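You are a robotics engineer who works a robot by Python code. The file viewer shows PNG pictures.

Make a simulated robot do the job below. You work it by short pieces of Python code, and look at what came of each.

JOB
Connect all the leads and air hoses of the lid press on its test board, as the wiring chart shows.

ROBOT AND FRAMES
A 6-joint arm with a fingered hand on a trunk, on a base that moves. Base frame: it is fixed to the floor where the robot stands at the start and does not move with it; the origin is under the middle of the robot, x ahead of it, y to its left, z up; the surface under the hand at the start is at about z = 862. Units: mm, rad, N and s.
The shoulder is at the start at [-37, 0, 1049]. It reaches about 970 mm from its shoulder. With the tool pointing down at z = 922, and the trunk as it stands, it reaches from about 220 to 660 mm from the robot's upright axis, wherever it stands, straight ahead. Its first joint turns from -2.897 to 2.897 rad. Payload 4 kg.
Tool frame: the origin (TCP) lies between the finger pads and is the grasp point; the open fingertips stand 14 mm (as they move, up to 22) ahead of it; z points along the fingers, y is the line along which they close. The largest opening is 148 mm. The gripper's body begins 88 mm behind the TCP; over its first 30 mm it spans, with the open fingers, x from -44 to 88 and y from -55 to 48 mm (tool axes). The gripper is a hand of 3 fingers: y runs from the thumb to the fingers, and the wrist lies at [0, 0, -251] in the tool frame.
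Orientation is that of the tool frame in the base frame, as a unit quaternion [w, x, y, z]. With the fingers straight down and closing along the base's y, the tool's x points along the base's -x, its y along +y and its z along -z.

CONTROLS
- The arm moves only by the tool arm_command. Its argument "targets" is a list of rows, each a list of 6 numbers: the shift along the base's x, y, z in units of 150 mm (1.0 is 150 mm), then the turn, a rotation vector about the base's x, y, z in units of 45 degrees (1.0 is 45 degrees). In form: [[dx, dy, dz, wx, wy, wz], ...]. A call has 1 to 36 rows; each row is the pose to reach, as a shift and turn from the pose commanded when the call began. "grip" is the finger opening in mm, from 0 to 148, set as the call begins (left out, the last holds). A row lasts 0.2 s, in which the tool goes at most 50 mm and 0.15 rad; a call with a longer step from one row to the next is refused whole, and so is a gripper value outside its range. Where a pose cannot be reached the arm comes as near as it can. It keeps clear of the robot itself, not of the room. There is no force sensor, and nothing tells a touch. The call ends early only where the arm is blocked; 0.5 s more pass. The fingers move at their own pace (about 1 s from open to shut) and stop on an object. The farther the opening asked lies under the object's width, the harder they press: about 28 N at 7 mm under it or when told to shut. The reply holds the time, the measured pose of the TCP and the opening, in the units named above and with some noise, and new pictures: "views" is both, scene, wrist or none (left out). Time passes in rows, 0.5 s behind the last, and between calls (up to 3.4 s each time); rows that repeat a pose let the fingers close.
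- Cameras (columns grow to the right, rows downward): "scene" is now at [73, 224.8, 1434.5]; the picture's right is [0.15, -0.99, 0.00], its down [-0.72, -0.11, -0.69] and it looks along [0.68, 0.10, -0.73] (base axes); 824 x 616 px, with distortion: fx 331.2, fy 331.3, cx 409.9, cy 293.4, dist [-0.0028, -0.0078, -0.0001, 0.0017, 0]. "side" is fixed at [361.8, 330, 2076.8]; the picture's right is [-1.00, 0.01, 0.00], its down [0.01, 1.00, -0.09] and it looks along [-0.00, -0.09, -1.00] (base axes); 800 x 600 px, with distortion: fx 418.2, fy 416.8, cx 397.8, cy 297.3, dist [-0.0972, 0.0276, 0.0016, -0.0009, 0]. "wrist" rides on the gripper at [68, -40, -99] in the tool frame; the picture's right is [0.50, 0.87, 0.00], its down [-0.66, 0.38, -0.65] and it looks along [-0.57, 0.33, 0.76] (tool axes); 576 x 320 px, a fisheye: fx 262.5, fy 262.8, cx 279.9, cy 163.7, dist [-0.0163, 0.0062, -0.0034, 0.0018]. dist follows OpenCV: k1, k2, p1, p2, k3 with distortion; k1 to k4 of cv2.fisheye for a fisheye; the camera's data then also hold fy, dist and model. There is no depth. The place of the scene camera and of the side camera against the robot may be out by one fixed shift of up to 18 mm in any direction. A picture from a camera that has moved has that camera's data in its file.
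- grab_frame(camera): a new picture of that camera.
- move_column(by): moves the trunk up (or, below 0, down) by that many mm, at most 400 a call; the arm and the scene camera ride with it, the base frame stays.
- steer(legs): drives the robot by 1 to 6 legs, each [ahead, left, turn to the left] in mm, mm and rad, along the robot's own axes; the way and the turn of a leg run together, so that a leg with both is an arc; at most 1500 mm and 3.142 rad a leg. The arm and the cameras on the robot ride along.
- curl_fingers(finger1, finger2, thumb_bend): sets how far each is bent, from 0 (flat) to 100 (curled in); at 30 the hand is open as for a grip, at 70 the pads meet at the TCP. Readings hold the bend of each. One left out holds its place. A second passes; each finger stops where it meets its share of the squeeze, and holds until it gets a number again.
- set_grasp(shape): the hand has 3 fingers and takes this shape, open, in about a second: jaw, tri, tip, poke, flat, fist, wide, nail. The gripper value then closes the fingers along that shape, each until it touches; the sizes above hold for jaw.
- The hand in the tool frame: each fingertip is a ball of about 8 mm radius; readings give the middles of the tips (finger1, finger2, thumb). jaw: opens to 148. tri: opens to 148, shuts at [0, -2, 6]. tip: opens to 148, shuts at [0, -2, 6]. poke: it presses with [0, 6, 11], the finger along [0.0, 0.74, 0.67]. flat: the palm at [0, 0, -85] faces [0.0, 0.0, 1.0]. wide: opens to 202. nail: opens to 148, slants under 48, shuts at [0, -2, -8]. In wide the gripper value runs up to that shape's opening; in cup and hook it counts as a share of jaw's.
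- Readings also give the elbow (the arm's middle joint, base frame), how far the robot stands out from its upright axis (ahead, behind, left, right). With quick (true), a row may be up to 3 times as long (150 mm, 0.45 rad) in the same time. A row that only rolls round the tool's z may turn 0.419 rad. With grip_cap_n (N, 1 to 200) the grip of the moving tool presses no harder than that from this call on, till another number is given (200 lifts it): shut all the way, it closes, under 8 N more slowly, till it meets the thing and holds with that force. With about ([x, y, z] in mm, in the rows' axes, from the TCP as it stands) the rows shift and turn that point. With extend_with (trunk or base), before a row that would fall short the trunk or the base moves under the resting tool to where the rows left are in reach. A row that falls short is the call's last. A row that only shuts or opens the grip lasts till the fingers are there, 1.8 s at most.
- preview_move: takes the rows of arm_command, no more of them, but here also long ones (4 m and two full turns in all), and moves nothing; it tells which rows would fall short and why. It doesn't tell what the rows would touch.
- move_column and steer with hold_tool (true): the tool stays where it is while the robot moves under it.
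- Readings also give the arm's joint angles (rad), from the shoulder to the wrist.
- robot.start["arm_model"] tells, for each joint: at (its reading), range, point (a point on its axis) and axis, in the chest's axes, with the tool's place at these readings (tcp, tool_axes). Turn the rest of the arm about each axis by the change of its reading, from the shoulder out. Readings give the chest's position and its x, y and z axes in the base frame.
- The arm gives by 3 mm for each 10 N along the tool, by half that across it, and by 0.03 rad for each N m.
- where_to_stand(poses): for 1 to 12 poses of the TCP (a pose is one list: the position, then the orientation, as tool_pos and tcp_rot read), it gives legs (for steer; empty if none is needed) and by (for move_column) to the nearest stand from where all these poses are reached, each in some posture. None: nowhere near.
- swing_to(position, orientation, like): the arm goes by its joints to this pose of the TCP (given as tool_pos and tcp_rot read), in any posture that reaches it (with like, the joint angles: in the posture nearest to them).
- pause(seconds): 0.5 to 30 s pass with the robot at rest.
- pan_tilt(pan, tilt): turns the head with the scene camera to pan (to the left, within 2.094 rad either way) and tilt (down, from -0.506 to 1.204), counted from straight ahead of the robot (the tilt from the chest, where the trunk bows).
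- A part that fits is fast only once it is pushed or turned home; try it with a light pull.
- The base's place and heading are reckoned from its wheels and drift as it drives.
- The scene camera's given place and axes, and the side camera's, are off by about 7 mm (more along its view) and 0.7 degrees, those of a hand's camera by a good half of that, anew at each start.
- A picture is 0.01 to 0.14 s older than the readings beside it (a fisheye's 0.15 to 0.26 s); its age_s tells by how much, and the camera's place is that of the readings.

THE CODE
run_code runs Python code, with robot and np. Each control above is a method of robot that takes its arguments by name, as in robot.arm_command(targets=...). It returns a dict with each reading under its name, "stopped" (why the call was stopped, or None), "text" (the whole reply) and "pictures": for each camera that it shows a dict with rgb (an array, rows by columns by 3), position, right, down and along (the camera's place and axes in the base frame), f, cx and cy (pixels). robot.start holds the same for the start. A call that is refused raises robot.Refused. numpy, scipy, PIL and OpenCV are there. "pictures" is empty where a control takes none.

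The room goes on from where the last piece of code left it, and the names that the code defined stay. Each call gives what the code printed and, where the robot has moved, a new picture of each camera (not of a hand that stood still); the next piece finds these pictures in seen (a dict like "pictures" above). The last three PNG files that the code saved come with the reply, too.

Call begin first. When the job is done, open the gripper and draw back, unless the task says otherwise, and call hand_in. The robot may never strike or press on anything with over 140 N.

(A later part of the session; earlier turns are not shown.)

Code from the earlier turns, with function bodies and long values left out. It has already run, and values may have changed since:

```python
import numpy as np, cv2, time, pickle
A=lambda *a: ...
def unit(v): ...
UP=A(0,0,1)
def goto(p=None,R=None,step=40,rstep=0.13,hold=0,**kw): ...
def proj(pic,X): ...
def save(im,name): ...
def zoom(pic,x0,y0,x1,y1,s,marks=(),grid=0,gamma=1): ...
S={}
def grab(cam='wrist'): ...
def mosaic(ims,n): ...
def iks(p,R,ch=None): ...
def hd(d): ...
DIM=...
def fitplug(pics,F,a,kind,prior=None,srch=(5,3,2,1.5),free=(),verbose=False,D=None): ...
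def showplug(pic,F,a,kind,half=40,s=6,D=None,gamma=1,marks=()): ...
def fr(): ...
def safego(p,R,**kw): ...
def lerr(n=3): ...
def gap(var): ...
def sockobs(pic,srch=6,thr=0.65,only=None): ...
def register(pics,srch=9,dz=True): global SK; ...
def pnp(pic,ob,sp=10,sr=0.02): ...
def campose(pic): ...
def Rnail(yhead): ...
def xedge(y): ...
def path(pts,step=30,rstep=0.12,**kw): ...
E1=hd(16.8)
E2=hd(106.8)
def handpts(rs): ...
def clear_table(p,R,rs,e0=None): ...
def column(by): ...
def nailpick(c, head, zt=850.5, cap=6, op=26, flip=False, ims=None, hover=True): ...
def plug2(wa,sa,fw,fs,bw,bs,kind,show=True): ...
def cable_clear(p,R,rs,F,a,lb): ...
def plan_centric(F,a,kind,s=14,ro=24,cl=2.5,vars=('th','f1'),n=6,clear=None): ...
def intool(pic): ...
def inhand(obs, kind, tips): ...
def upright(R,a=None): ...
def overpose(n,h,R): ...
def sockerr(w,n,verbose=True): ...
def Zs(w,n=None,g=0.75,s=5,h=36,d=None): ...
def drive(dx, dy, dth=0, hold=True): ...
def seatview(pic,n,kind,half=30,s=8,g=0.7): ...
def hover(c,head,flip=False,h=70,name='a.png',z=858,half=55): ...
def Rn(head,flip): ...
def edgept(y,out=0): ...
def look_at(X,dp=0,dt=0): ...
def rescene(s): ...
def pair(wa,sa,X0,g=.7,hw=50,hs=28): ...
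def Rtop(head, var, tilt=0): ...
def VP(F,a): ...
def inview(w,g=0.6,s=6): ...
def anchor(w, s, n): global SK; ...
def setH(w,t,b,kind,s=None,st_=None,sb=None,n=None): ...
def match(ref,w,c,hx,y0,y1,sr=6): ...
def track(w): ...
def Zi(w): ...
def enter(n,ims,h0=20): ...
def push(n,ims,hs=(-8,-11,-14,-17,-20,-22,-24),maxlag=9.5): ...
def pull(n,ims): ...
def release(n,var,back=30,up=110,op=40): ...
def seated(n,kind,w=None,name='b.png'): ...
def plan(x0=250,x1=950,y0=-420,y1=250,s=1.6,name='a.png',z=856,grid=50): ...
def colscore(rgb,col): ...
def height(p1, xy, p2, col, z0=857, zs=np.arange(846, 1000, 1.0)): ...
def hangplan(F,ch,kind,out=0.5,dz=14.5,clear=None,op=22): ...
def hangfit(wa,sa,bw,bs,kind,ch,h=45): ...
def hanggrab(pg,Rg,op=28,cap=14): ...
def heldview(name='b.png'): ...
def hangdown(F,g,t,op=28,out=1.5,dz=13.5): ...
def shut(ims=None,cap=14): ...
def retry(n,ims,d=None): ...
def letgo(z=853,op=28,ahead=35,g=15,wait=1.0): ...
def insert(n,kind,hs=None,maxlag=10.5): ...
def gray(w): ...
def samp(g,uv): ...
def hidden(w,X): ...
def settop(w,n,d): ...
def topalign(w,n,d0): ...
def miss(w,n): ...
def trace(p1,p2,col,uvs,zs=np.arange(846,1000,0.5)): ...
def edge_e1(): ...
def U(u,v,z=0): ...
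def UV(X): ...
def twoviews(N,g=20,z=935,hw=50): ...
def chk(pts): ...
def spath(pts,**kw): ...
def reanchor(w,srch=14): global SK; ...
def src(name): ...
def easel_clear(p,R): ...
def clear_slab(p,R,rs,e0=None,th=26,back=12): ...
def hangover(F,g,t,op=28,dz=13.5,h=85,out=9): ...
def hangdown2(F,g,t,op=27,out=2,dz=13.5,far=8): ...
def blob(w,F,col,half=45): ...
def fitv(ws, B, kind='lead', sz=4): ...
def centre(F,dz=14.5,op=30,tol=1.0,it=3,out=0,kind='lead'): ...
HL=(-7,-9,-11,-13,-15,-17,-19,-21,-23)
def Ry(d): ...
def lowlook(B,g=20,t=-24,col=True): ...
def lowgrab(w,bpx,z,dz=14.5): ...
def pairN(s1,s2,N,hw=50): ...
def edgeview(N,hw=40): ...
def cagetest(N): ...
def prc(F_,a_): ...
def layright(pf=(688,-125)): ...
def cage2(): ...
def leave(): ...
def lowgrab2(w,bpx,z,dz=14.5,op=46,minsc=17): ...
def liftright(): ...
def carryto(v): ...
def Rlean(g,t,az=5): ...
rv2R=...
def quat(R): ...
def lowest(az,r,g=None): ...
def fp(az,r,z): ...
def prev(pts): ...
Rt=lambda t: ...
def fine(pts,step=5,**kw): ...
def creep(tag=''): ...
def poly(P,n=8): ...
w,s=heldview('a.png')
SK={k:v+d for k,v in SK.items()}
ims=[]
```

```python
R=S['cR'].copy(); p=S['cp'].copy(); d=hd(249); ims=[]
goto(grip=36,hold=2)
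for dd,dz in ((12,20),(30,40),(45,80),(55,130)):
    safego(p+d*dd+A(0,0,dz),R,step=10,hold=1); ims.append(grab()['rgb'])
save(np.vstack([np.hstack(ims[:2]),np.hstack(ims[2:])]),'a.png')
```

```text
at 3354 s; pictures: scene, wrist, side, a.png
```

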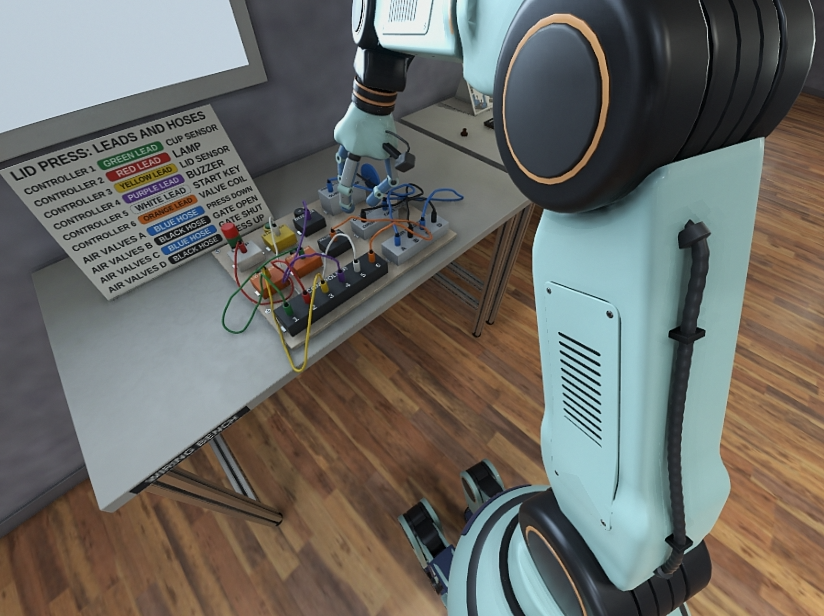

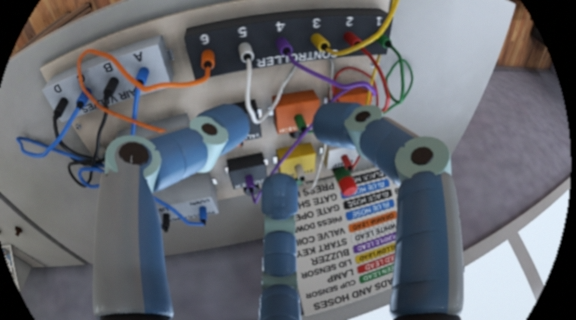

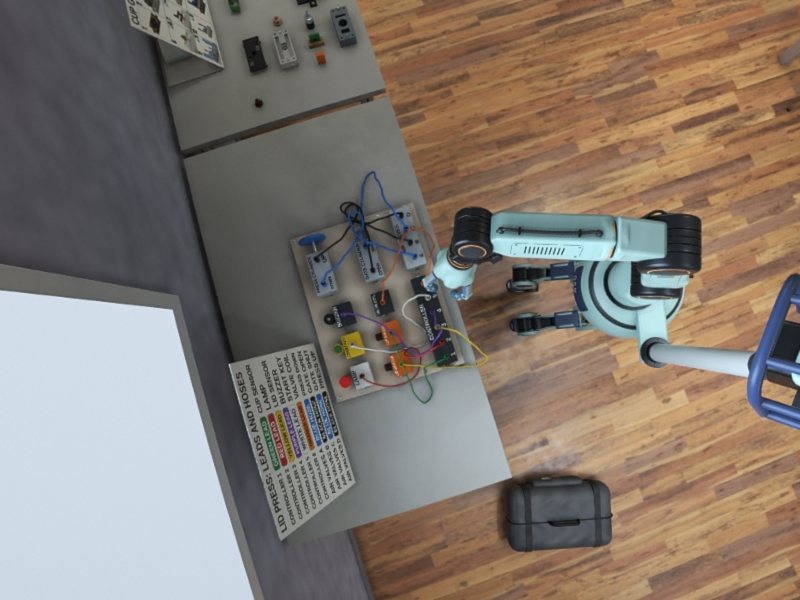

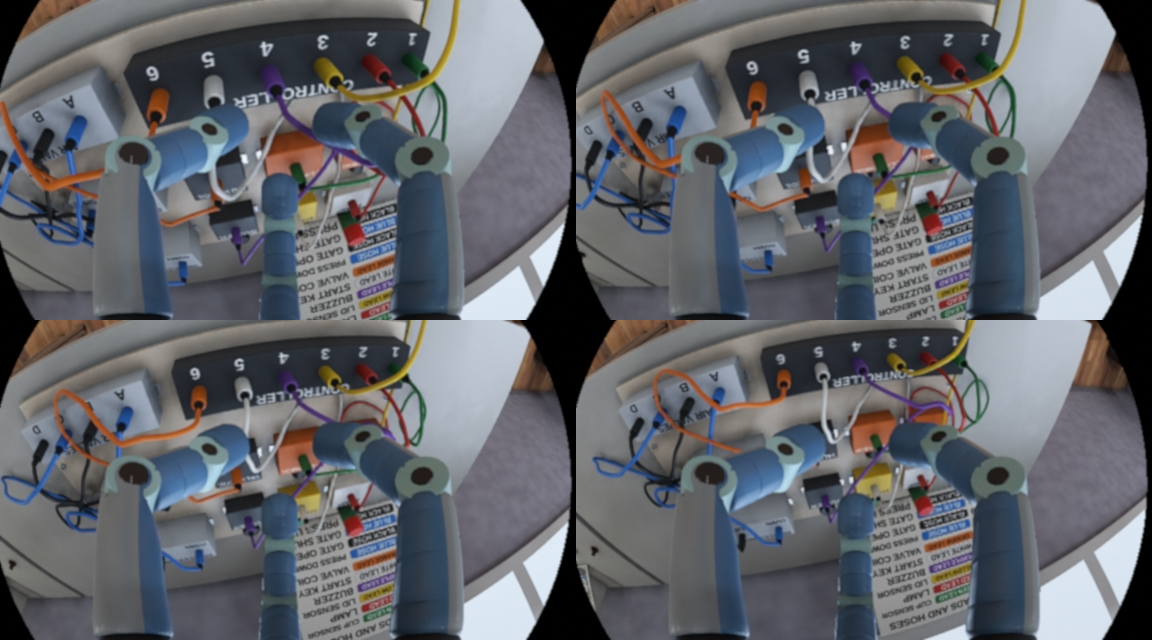

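```python
for k in SK: print(k,UV(SK[k]))
print(src('survey_pose')); print(src('seatview')); print(DIM); print(src('easel_clear')); print(src('fitplug')); print(src('handpts'))
s=grab('scene'); save(zoom(s,0,95,290,305,4.5,grid=50,gamma=0.9),'a.png')
```

```text
C1 [ 89.5 283.5 896.9]
C2 [ 88.8 240.2 897.1]
C3 [ 88.  197.2 897.2]
C4 [ 87.3 154.2 897.3]
C5 [ 86.5 111.2 897.4]
C6 [ 85.7  68.3 897.3]
A [ 84.1 -11.  897.5]
B [ 83.4 -52.8 897.5]
C [ 82.6 -94.6 897.6]
D [  81.8 -136.4  897.5]
LID [214.2 263.4 892.3]
CUP [212.5 173.3 892.4]
COIL [210.7  83.5 892.4]
OPEN [208.9 -10.4 898.5]
SHUT [207.5 -82.1 898.5]
LAMP [329.4 261.2 892.5]
KEY [327.4 171.1 892.6]
BUZZ [325.5  81.2 892.8]
DOWN [348.4 -13.  920.8]
UP [347.2 -85.  920.8]
('/workdir/runs/start0/lib4.py', "def survey_pose(X,yaw,tilt=15,dist=210):\n    R=Rview(yaw,tilt); Rc,tc=S['HE']; C=A(X)-dist*(R@Rc@unit([0,-0.12,1])); return C-R@tc,R\n")
None
{'lead': {'rb': 7, 'lb': 25, 'rp': 3.8, 'lp': 12, 'lc': 7.5, 'r1': 4.7, 'r2': 3, 'rc': 2.2}, 'hose': {'rb': 6.5, 'lb': 24, 'rp': 2.7, 'lp': 12, 'lc': 8.0, 'r1': 5.0, 'r2': 4.0, 'rc': 3.0}}
None
('/workdir/runs/start0/lib3.py', "def fitplug(pics,F,a,kind,prior=None,srch=(5,3,2,1.5),free=(),verbose=False,D=None):\n    D=dict(D or DIM[kind]); F=A(F).copy(); a=unit(a); F00,a00=F.copy(),a.copy()\n    imgs=[cv2.GaussianBlur(p['rgb'].astype(np.float32),(0,0),0.5) for p in pics]\n    for sr in srch:\n        meas=[]\n        for pic,im in zip(pics,imgs):\n            X,uv,n,part=edge_geo(pic,F,a,D); ts=np.arange(-sr-1,sr+1.01,0.25)\n            pp=(uv[:,None,:]+ts[None,:,None]*n[:,None,:]).astype(np.float32)\n            pr=cv2.remap(im,pp[...,0],pp[...,1],cv2.INTER_CUBIC,borderMode=cv2.BORDER_REPLICATE)\n            g=np.linalg.norm(pr[:,4:]-pr[:,:-4],axis=2); tt=ts[2:-2]\n            k=np.argmax(g*np.exp(-.5*(tt/(sr*0.9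))**2),axis=1); off=np.zeros(len(k)); wt=np.zeros(len(k))\n            for i in range(len(k)):\n                j=k[i]\n                while 0<j<len(tt)-1 and max(g[i,j-1],g[i,j+1])>g[i,j]: j+=1 if g[i,j+1]>g[i,j-1] else -1\n                if j in(0,len(tt)-1): continue\n                lo,hi=max(j-3,0),min(j+4,len(tt)); ww=np.maximum(g[i,lo:hi]-0.6*g[i,j],0)\n                off[i]=(ww*tt[lo:hi]).sum()/max(ww.sum(),1e-9); wt[i]=np.clip((g[i,j]-3)/12,0,1)\n            wt[occluded(pic,X)]=0; wt*=A([1,1,.6,.5,2])[part]\n            H,W=im.shape[:2]; wt[(uv[:,0]<3)|(uv[:,1]<3)|(uv[:,0]>W-4)|(uv[:,1]>H-4)]=0\n            meas.append((uv+off[:,None]*n,n,wt,X,part))\n        e1=unit(np.cross(a,[0.3,0.2,0.9])); e2=np.cross(a,e1); Cn=F-13*a\n        def pose(x):\n            R=rv2R((x[3]*e1+x[4]*e2)/30); return Cn+x[:3]+R@(F-Cn),R@a,R\n        Js=[]\n        for k in free:\n            D2=dict(D); D2[k]+=1e-3; Jk=[]\n            for pic,m in zip(pics,meas):\n                X2=plug_edges(F,a,D2,campose(pic)[0])[0]; Jk.append((X2-m[3])/1e-3 if len(X2)==len(m[3]) else 0*m[3])\n            Js.append(Jk)\n        def f(x):\n            F2,a2,R=pose(x); rs=[]\n            for i,(pic,(q,n,wt,X,part)) in enumerate(zip(pics,meas)):\n                X2=X+sum(x[5+k]*Js[k][i] for k in range(len(free)))\n                r=((proj(pic,Cn+x[:3]+(X2-Cn)@R.T)-q)*n).sum(1)/0.5\n                c=max(sr/1.5,1); rs.append(wt*np.sign(r)*c*np.sqrt(np.log1p((r/c)**2)))\n            rs.append((F2-F00)/15); rs.append((a2-a00)/0.5); rs.append(x[5:]/3)\n            if prior: rs.append(prior(F2,a2))\n            return np.concatenate(rs)\n        s=least_squares(f,np.zeros(5+len(free)),max_nfev=25)\n        F,a,_=pose(s.x)\n        for k,key in enumerate(free): D[key]+=s.x[5+k]\n    if verbose: print('cost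 %.1f n %d'%(s.cost,sum((m[2]>0.2).sum() for m in meas)),{k:round(D[k],2) for k in free})\n    return F,a,D\n")
('/workdir/runs/start0/lib8.py', 'def handpts(rs):\n    P=[];Rr=[]\n    for r,d in zip(rs,DIRS):\n        f=(r-17)/65; js=[d*r+6*Z_T,d*(r+13.5-18*f)+Z_T*(-10-5*f),d*(46+20*f)+Z_T*(-39-8*f),d*38-Z_T*90]; rad=[9.3,10,11,11]\n        for k in range(3):\n            for s in np.linspace(0,1,6): P.append(js[k]+(js[k+1]-js[k])*s); Rr.append(rad[k]+(rad[k+1]-rad[k])*s)\n    for d in DIRS: P.append(d*33-Z_T*104); Rr.append(18)\n    P+= [A(0,0,-115),A(0,0,-170),A(0,0,-200),A(0,0,-251),A(73,-43,-103)]; Rr+=[38,42,55,62,22]\n    return A(P),A(Rr)\n')
at 3354 s; pictures: a.png
```

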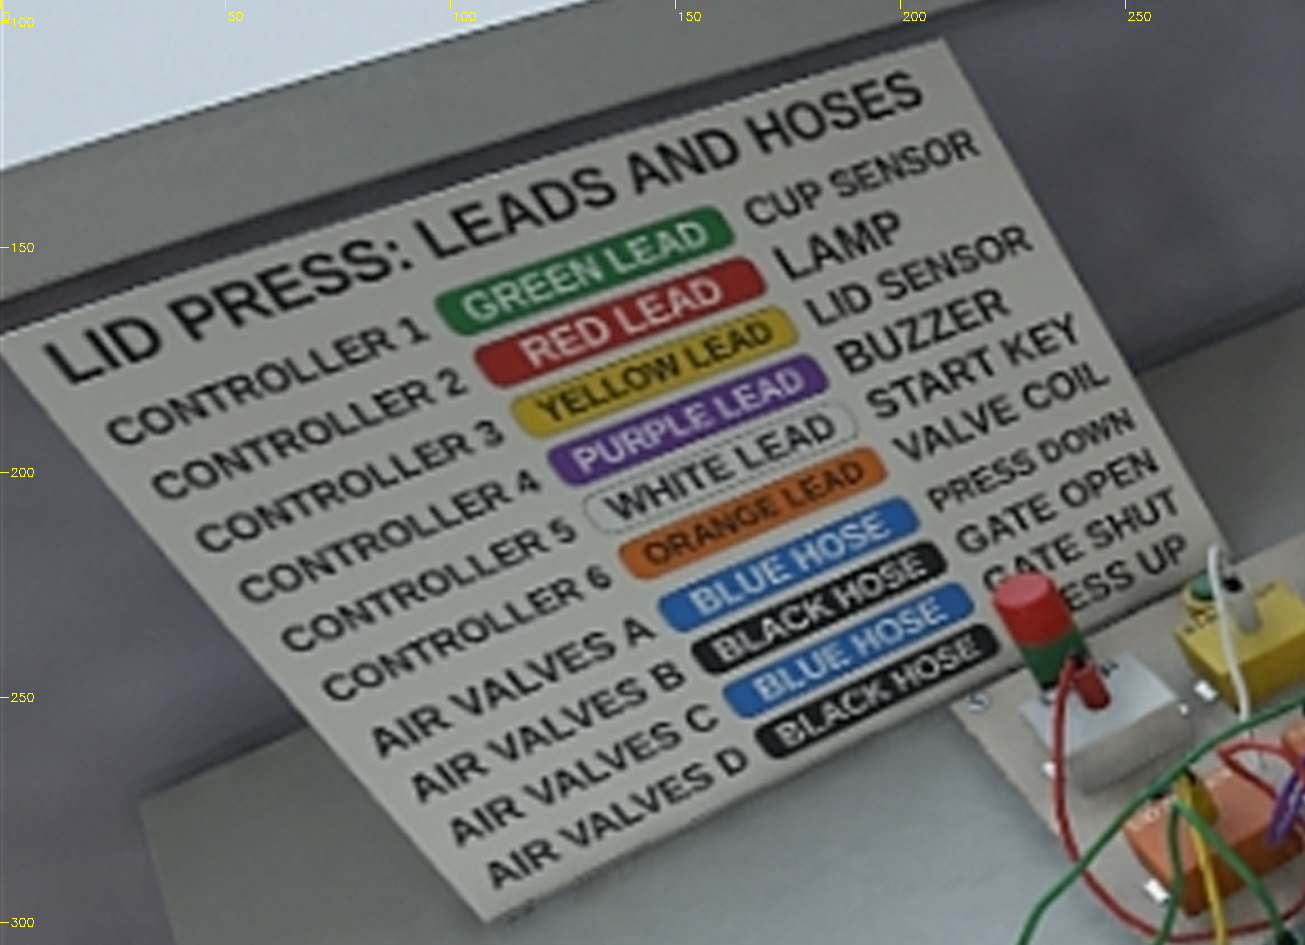

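```python
def lowpose(X,az,el,dist,off=20):
    # camera below the hand, looking at X along azimuth az, el degrees down; X appears 'off' degrees above the picture's middle
    R0=Rtop(az+60,'th',0); ax=np.cross(hd(az),UP); R=rv2R(ax*np.radians(90-el-(40.5-off)))@R0
    Rc,tc=S['HE']; C=A(X)-dist*(hd(az)*np.cos(np.radians(el))-UP*np.sin(np.radians(el))); return C-R@tc,R
spath([(S['cp']+A(0,0,30),S['cR'])],step=20)
drive(-370,-170,hold=False)
p,R=lowpose(SK['B']+A(0,0,8),16.8,13,235); print(UV(p),R[:,2],UV(p+R@S['HE'][1]))
print([np.round(q,2) for q in iks(p,R)])
P,Rr=handpts([22]*3); X=p+P@R.T; print('max u',(A([UV(x)[0] for x in X])+Rr).max(),'min z',(X[:,2]-Rr).min(),UV(S['p']))
```

```text
[-632.9, 27.8, -0.009] [-116.3, 24.0, 1132.1] [0.133, 0.223, 0.0, 1.279, 0.29, 1.395, -1.393]
[-23.3 -52.5 971.2] [ 0.8   0.24 -0.55] [-145.6  -52.8  958.4]
[array([ 0.1 ,  1.  ,  0.62,  0.75,  0.51, -1.95]), array([ 0.1 ,  1.  ,  0.62, -2.39, -0.51,  1.2 ])]
max u 3.200000000000001 min z 935.3603338934571 [-356.1   56.6 1132.1]
at 3357 s; pictures: scene, wrist, side
```

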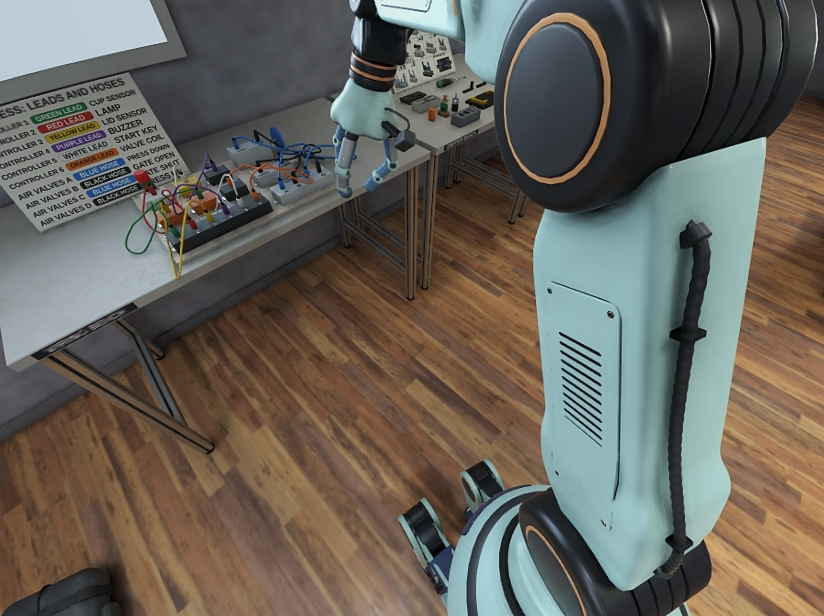

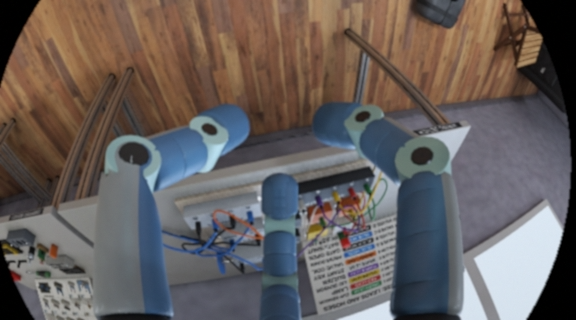

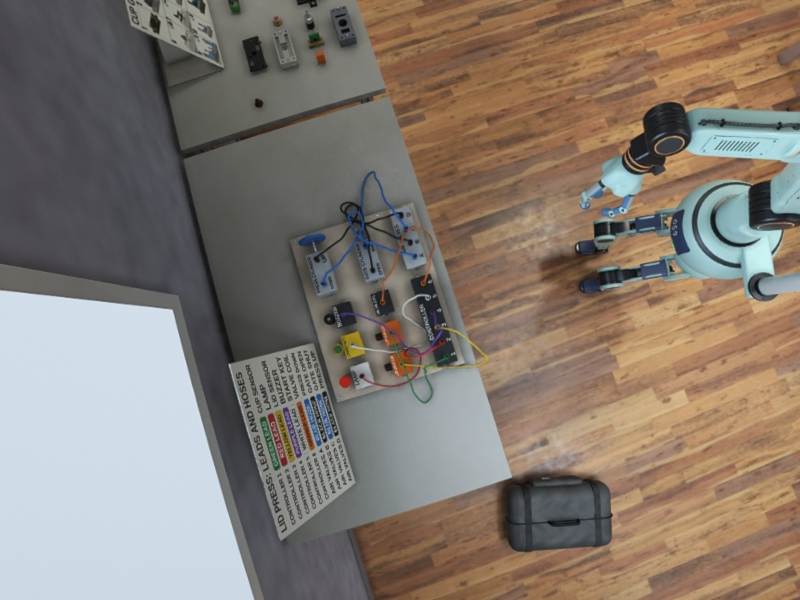

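```python
drive(110,-30,hold=False)
p,R=lowpose((SK['B']+SK['C'])/2+A(0,0,8),16.8,11,245)
spath([(p-130*E1+A(0,0,90),R),(p-40*E1+A(0,0,10),R),(p,R)],step=30,grip=36); goto(hold=4)
def avg(n=4,cam='wrist'):
    ws=[grab(cam) for _ in range(n)]; w=dict(ws[-1]); w['rgb']=np.mean([x['rgb'].astype(float) for x in ws],0).round().astype(np.uint8); return w
w=avg(); LV={'h':w}
save(cv2.resize(w['rgb'][10:150,150:410][::-1,::-1],None,fx=6,fy=6,interpolation=cv2.INTER_CUBIC),'a.png'); print(S['r']['joint angles'])
```

```text
[-518.7, -3.7, -0.007] [-6.9, -7.1, 1130.9] [0.133, 0.223, 0.0, 1.279, 0.288, 1.395, -1.393]
path not ok True -0.19 0.48 [ 0.11  0.6   1.46  1.79  0.37 -3.06]
Traceback (most recent call last):
  File "code438", line 3, in <module>
    spath([(p-130*E1+A(0,0,90),R),(p-40*E1+A(0,0,10),R),(p,R)],step=30,grip=36); goto(hold=4)
    ~~~~~^^^^^^^^^^^^^^^^^^^^^^^^^^^^^^^^^^^^^^^^^^^^^^^^^^^^^^^^^^^^^^^^^^^^^^
Stop
at 3359 s; pictures: scene, wrist, side
```

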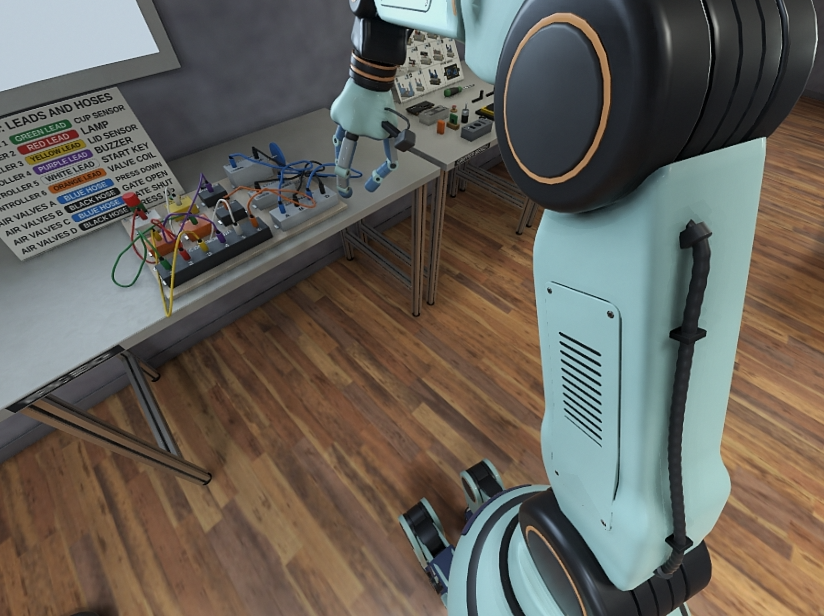

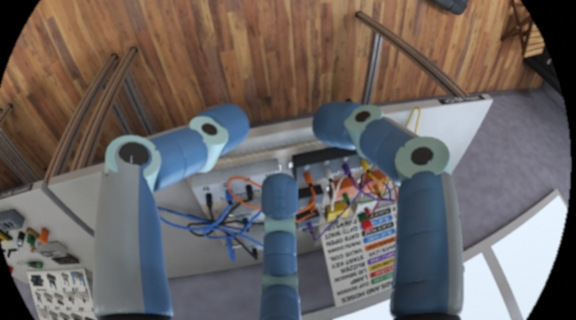

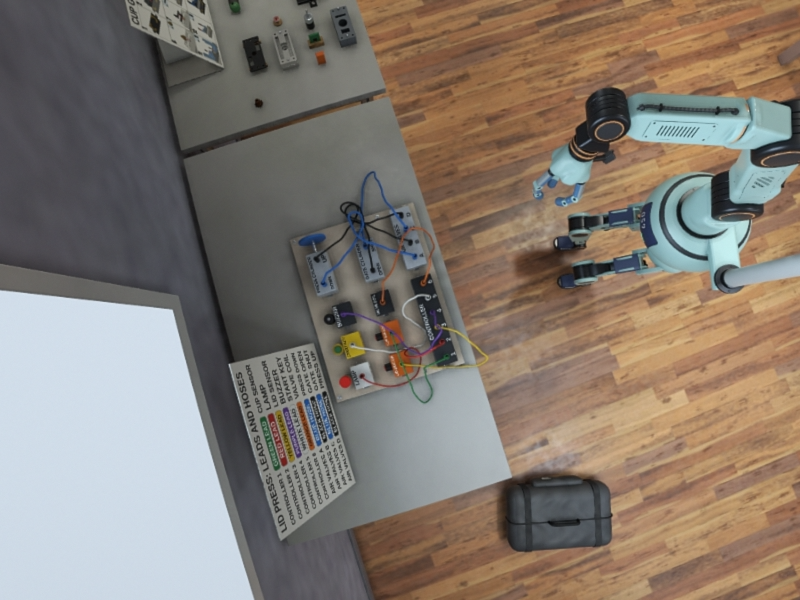

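```python
def avg(n=4,cam='wrist'):
    ws=[grab(cam) for _ in range(n)]; w=dict(ws[-1]); w['rgb']=np.mean([x['rgb'].astype(float) for x in ws],0).round().astype(np.uint8); return w
spath([(A(0,-10,1070),S['cR'])],step=25)
column(-190)
print([np.round(q,2) for q in iks(p,R)])
spath([(p-130*E1+A(0,0,70),R),(p-40*E1+A(0,0,10),R),(p,R)],step=30,grip=36); goto(hold=4)
w=avg(); LV={'h':w}
save(cv2.resize(w['rgb'][10:150,150:410][::-1,::-1],None,fx=6,fy=6,interpolation=cv2.INTER_CUBIC),'a.png'); print(S['r']['joint angles'])
```

```text
[-562.4, -2.7, 863.3] [-6.0, 311.0]
[array([ 0.13,  0.27,  1.34,  0.94,  0.47, -2.14]), array([ 0.13,  0.27,  1.34, -2.2 , -0.47,  1.01])]
[0.133, 0.278, 0.0, 1.339, 0.941, 0.476, -2.136]
at 3368 s; pictures: scene, wrist, side, a.png
```

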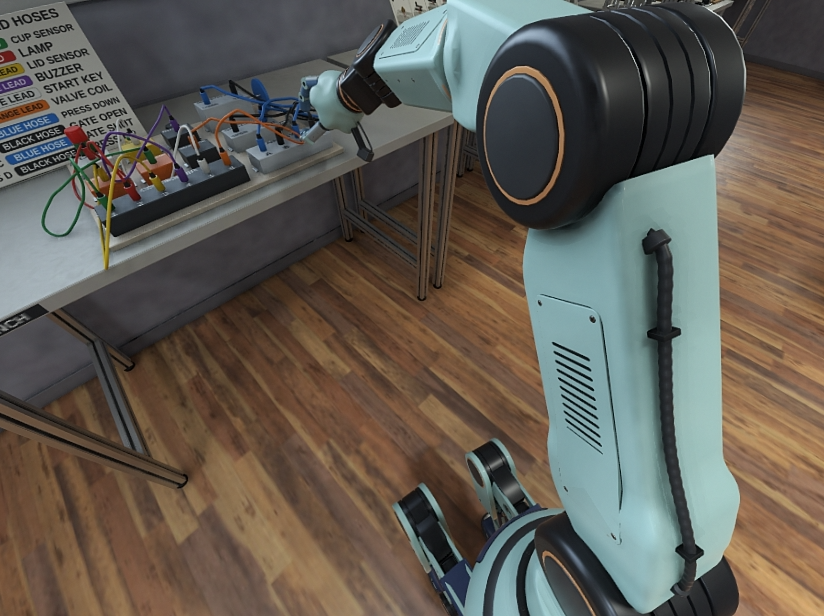

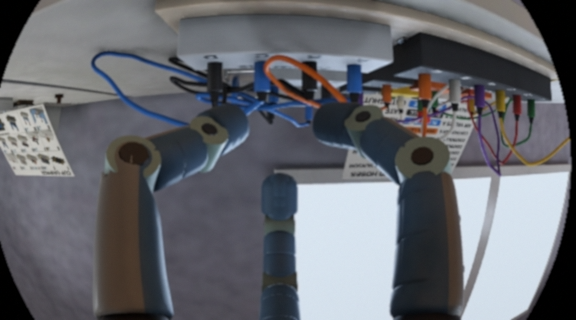

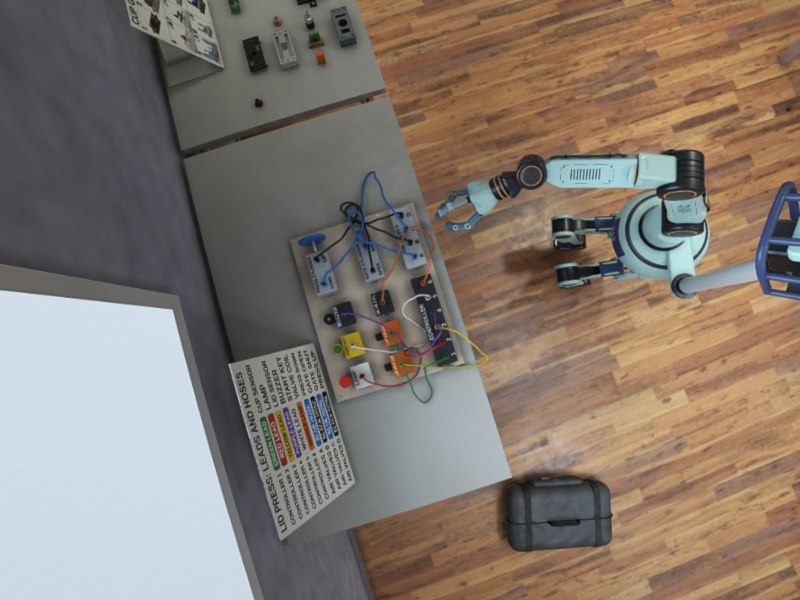

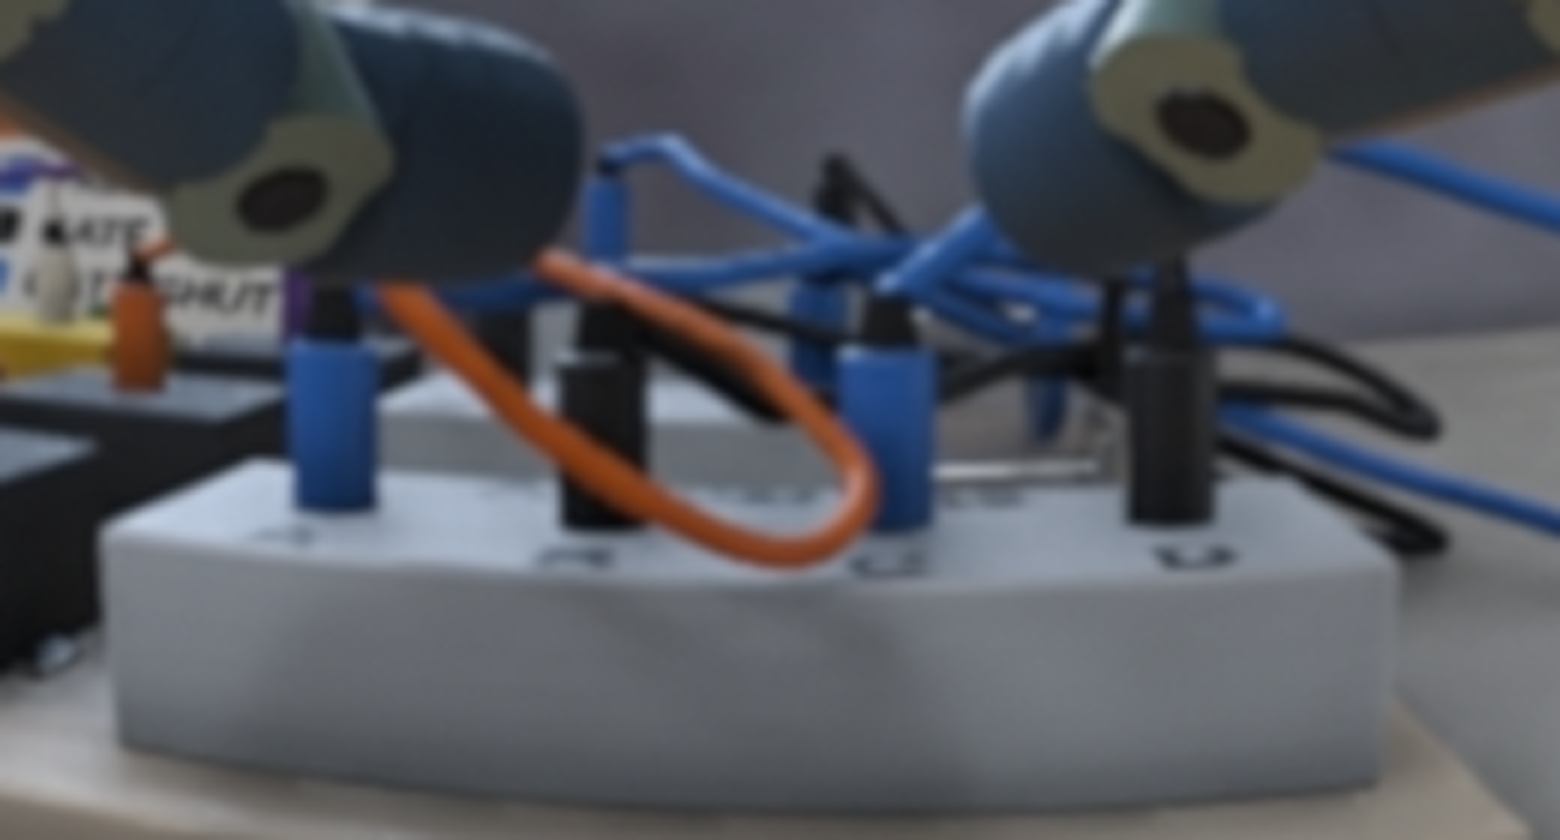

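```python
HO=('A','B','C','D','OPEN','SHUT','DOWN','UP')
def heights(w,names,shift=np.zeros(3),show=True,hw=22,sc=6):
    C=campose(w)[0]; out={}; ims=[]
    for n in names:
        kind='hose' if n in HO else 'lead'; X=SK[n]+shift; d=unit((X-C)*A(1,1,0))
        F,a,_=fitplug([w],X,-UP,kind,prior=lambda F_,a_:np.r_[(F_-X)@d/0.05,(a_+UP)/0.01],srch=(4,3,2,1.5)); out[n]=F-SK[n]
        ims.append(showplug(w,F,a,kind,half=hw,s=sc,gamma=0.7)[::-1,::-1])
    print({k:np.round([v@E1,v@E2,v[2]],1).tolist() for k,v in out.items()})
    return out,ims
print([proj(w,SK[k])[0].round() for k in 'ABCD'])
p,R=lowpose(SK['C4']+A(0,0,8)-5*E2,16.8,11,250)
print(UV(p))
spath([(S['cp']-50*E1,R),(p-50*E1,R),(p,R)],step=25); goto(hold=4)
w=avg(); LV['c']=w
print([proj(w,SK[k])[0].round() for k in ('C1','C2','C3','C4','C5','C6')])
save(cv2.resize(w['rgb'][20:140,150:450][::-1,::-1],None,fx=5.5,fy=5.5,interpolation=cv2.INTER_CUBIC),'a.png'); print(S['r']['joint angles'])
```

```text
[array([349.,  68.]), array([306.,  65.]), array([261.,  65.]), array([216.,  66.])]
[-36.4 149.4 970.1]
path not ok True 0.67 0.67 [-0.35  0.15  1.55 -0.38  0.2  -0.72]
Traceback (most recent call last):
  File "code440", line 13, in <module>
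    spath([(S['cp']-50*E1,R),(p-50*E1,R),(p,R)],step=25); goto(hold=4)
    ~~~~~^^^^^^^^^^^^^^^^^^^^^^^^^^^^^^^^^^^^^^^^^^^^^^^
Stop
at 3368 s; pictures: none, as the robot has not moved
```

```python
spath([(S['cp']-45*E1,R)],step=20)
d=p-45*E1-S['cp']; drive(d[0],d[1],hold=False)
spath([(p,R)],step=20); goto(hold=4)
w=avg(); LV['c']=w
print([proj(w,SK[k])[0].round() for k in ('C1','C2','C3','C4','C5','C6')])
save(cv2.resize(w['rgb'][20:140,150:450][::-1,::-1],None,fx=5.5,fy=5.5,interpolation=cv2.INTER_CUBIC),'a.png'); print(S['r']['joint angles'])
```

```text
[-587.5, 202.6, -0.008] [121.0, 185.0, 966.6] [0.171, 0.164, 0.0, 1.524, 1.096, 0.471, -2.316]
[array([411.,  71.]), array([374.,  67.]), array([332.,  63.]), array([286.,  62.]), array([240.,  62.]), array([197.,  65.])]
[0.115, 0.271, 0.0, 1.34, 0.913, 0.464, -2.105]
at 3373 s; pictures: scene, wrist, side, a.png
```

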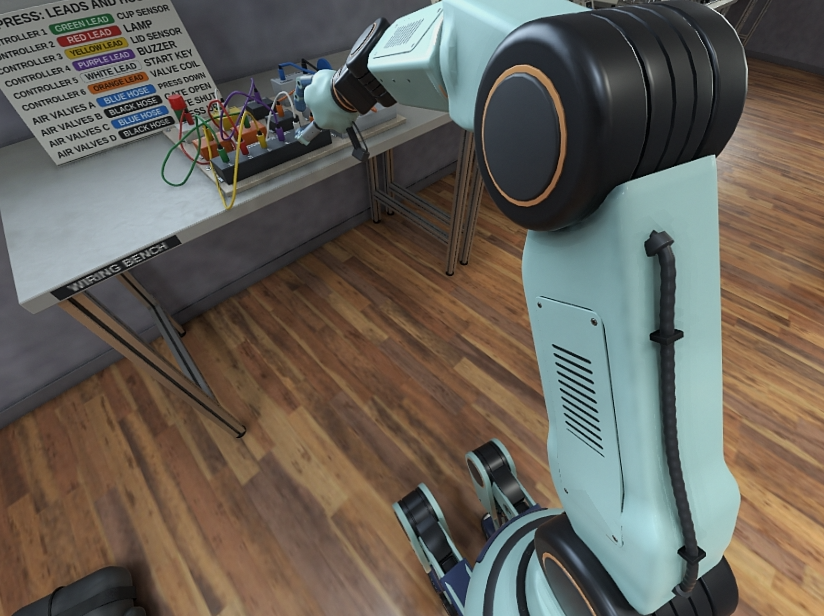

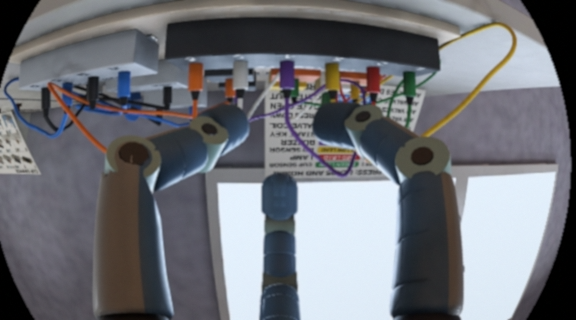

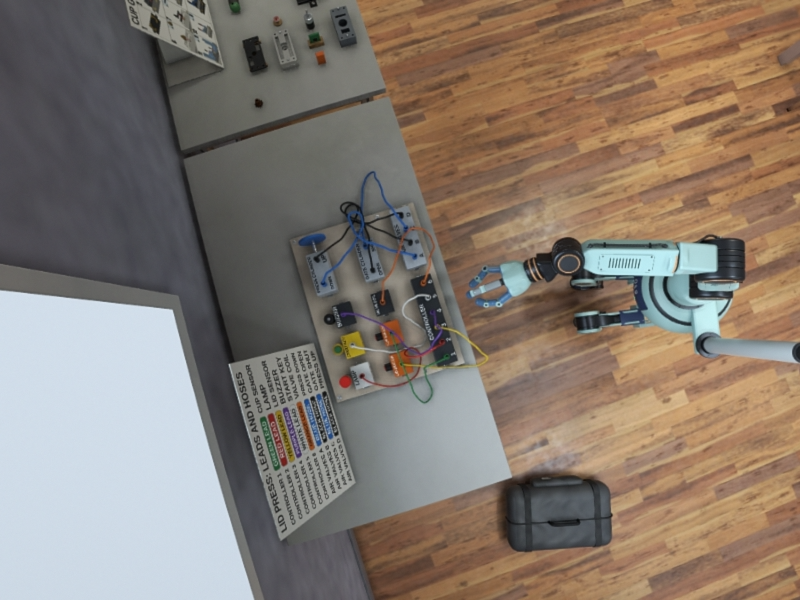

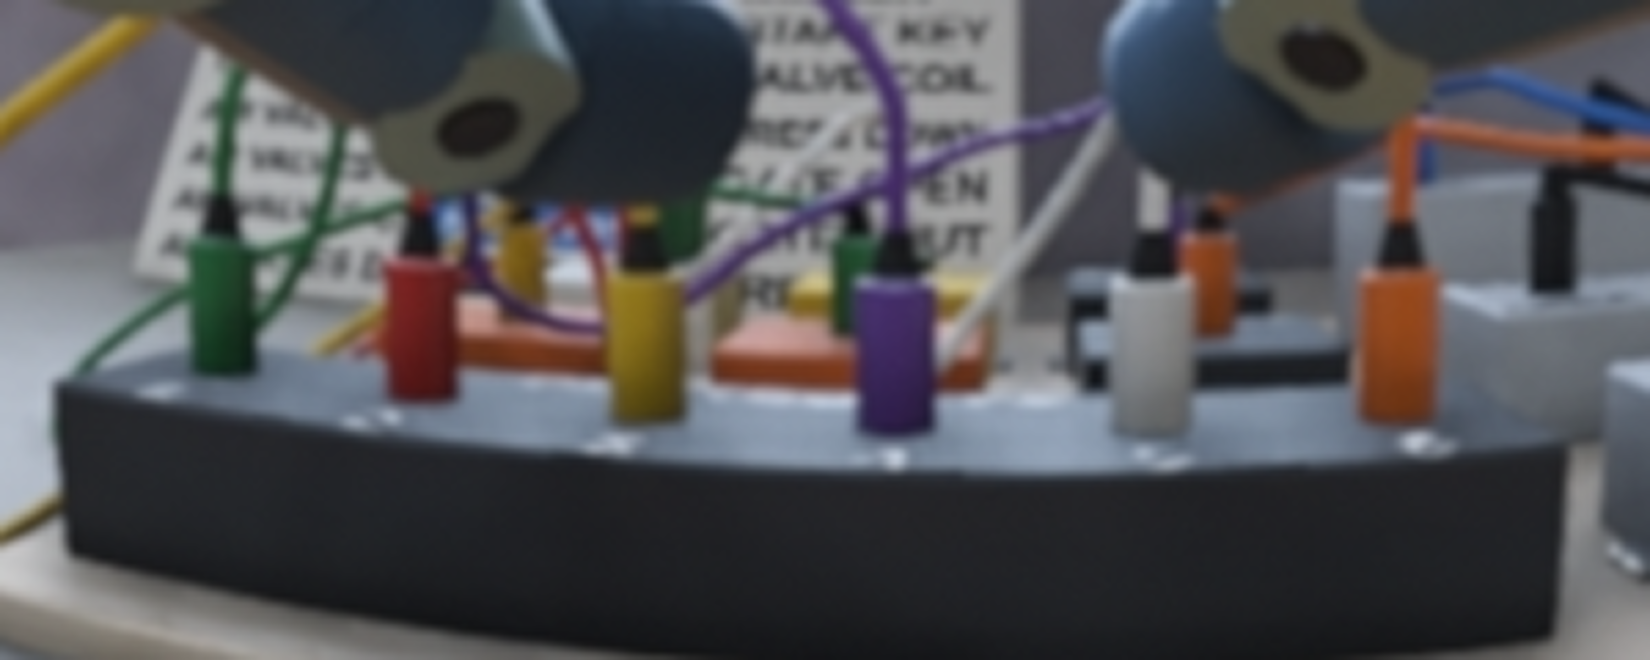

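```python
o,ims=heights(LV['c'],['C1','C2','C3','C4','C5','C6'])
o,ims2=heights(LV['h'],list('ABCD'))
p2,R2=lowpose(SK['CUP']+A(0,0,8)-10*E2,16.8,24,290,off=12); print(UV(p2))
P,Rr=handpts([50]*3); X=p2+P@R2.T; uv=A([UV(x) for x in X]); print('min z',(X[:,2]-Rr).min(),'max u',(uv[:,0]+Rr).max())
save(np.hstack([cv2.resize(i,(260,260)) for i in ims]),'a.png')
```

```text
{'C1': [1.5, -2.7, 1.1], 'C2': [0.4, -0.9, 0.4], 'C3': [-0.0, 0.2, 0.1], 'C4': [-0.0, 0.4, 0.1], 'C5': [-0.1, -0.4, -0.5], 'C6': [-0.4, -1.2, -0.8]}
{'A': [-1.1, 4.2, -0.3], 'B': [-0.3, 2.9, -2.9], 'C': [0.0, 0.6, 0.3], 'D': [-0.4, -1.8, 0.5]}
[ 67.3 163.5 990.6]
min z 961.3419210349585 max u 120.0
at 3373 s; pictures: a.png
```

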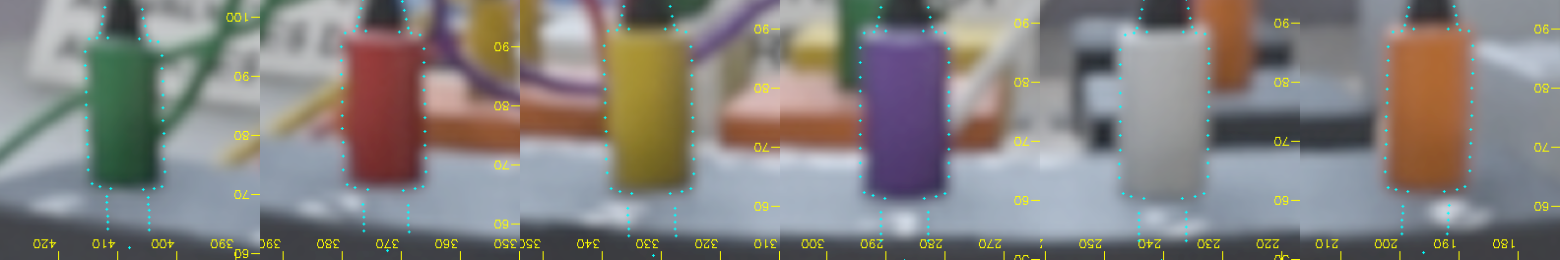

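```python
p2,R2=lowpose(SK['CUP']+A(0,0,8)-35*E2,16.8,18,375,off=19); print(UV(p2))
P,Rr=handpts([50]*3); X=p2+P@R2.T; uv=A([UV(x) for x in X]); print('min z',(X[:,2]-Rr).min(),'max u',(uv[:,0]+Rr).max())
spath([(p2,R2)],step=20,grip=84); goto(hold=5)
w=avg(); LV['m']=w
print([proj(w,SK[k])[0].round() for k in ('LID','CUP','COIL','LAMP','KEY','BUZZ')])
save(cv2.resize(w['rgb'][40:140,160:400][::-1,::-1],None,fx=7,fy=7,interpolation=cv2.INTER_CUBIC),'a.png')
o,ims=heights(w,['LID','CUP','COIL','LAMP','KEY','BUZZ'],hw=16,sc=8); save(np.hstack([cv2.resize(i,(260,260)) for i in ims]),'b.png')
```

```text
[ -21.2  138.5 1016.2]
min z 983.8061359990514 max u 24.5
[array([364.,  75.]), array([304.,  72.]), array([240.,  72.]), array([344.,  93.]), array([297.,  92.]), array([248.,  92.])]
{'LID': [1.6, -4.5, 0.2], 'CUP': [0.4, -4.6, -0.4], 'COIL': [0.2, 1.5, -2.3], 'LAMP': [-0.8, 3.1, -1.8], 'KEY': [-0.0, 0.5, 10.5], 'BUZZ': [-0.4, -3.5, 4.9]}
at 3376 s; pictures: scene, wrist, side, a.png, b.png
```

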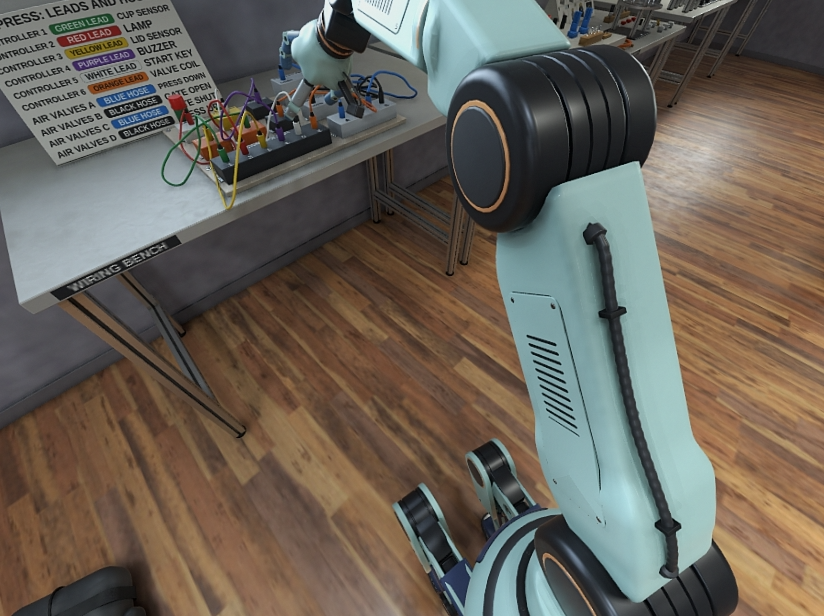

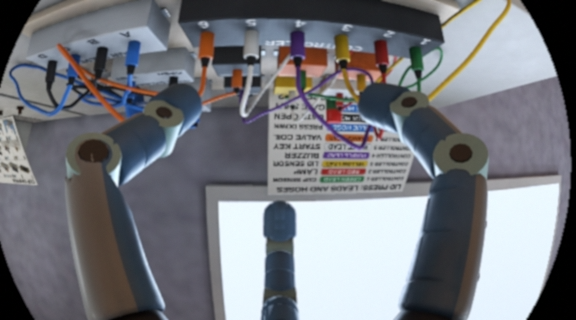

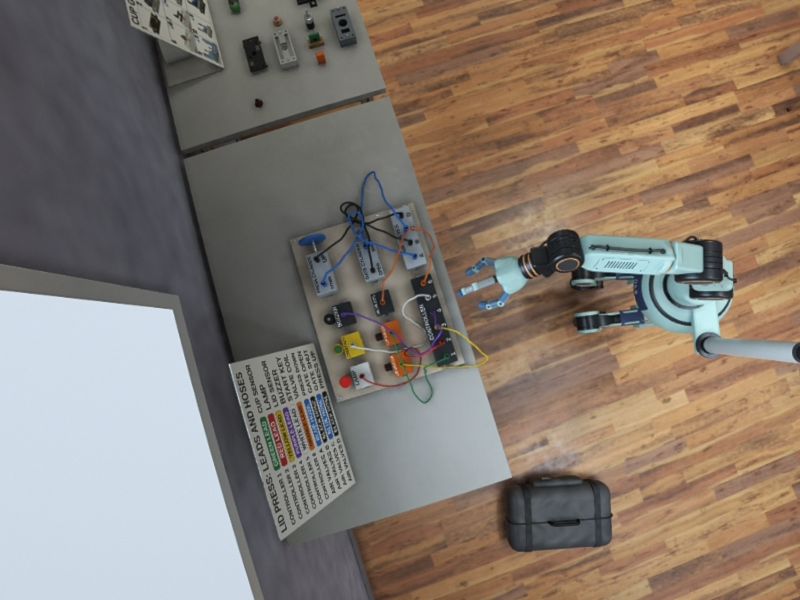

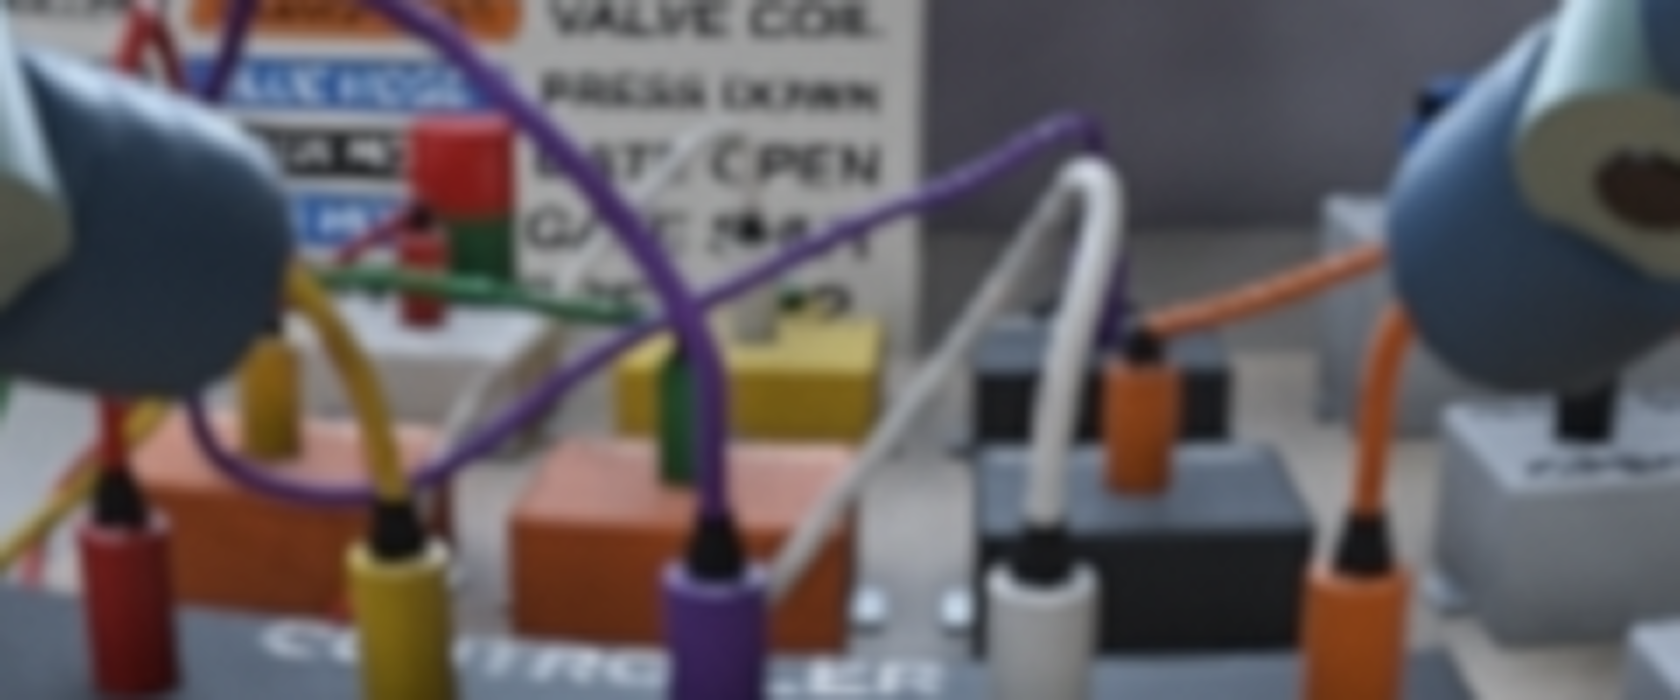

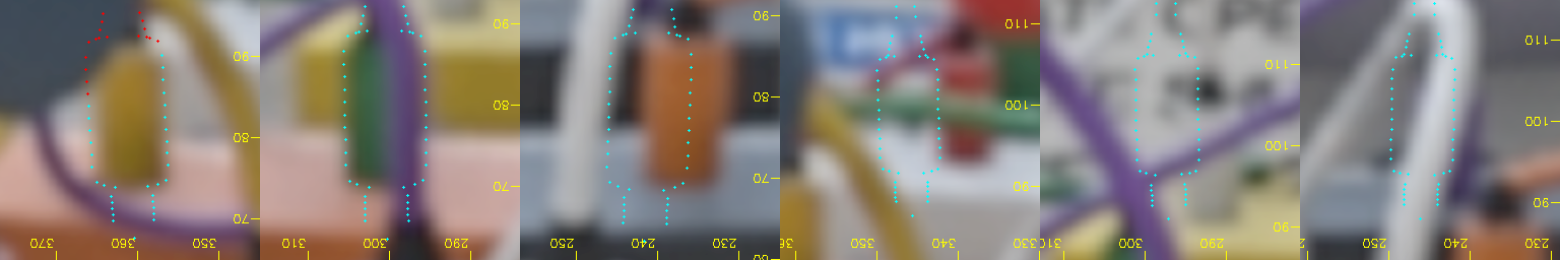

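```python
spath([(S['cp']+A(0,0,35)-10*E1,R2)],step=20,grip=110)
d=-95*E2; drive(d[0],d[1],hold=False); goto(hold=3)
w=avg(); LV['m2']=w
save(cv2.resize(w['rgb'][20:130,170:410][::-1,::-1],None,fx=7,fy=7,interpolation=cv2.INTER_CUBIC),'a.png')
d=-150*E2; drive(d[0],d[1],hold=False); goto(hold=3)
w=avg(); LV['m3']=w
save(cv2.resize(w['rgb'][20:130,190:430][::-1,::-1],None,fx=7,fy=7,interpolation=cv2.INTER_CUBIC),'b.png'); print(UV(S['p']))
```

```text
[-557.2, 114.2, -0.01] [200.2, 106.3, 1050.4] [0.12, 0.374, 0.0, 0.853, 0.443, 0.881, -1.593]
[-511.1, -33.8, -0.008] [241.6, -37.7, 1051.5] [0.12, 0.374, 0.0, 0.853, 0.443, 0.881, -1.593]
[ -31.3 -106.2 1051.5]
at 3382 s; pictures: scene, wrist, side, a.png, b.png
```

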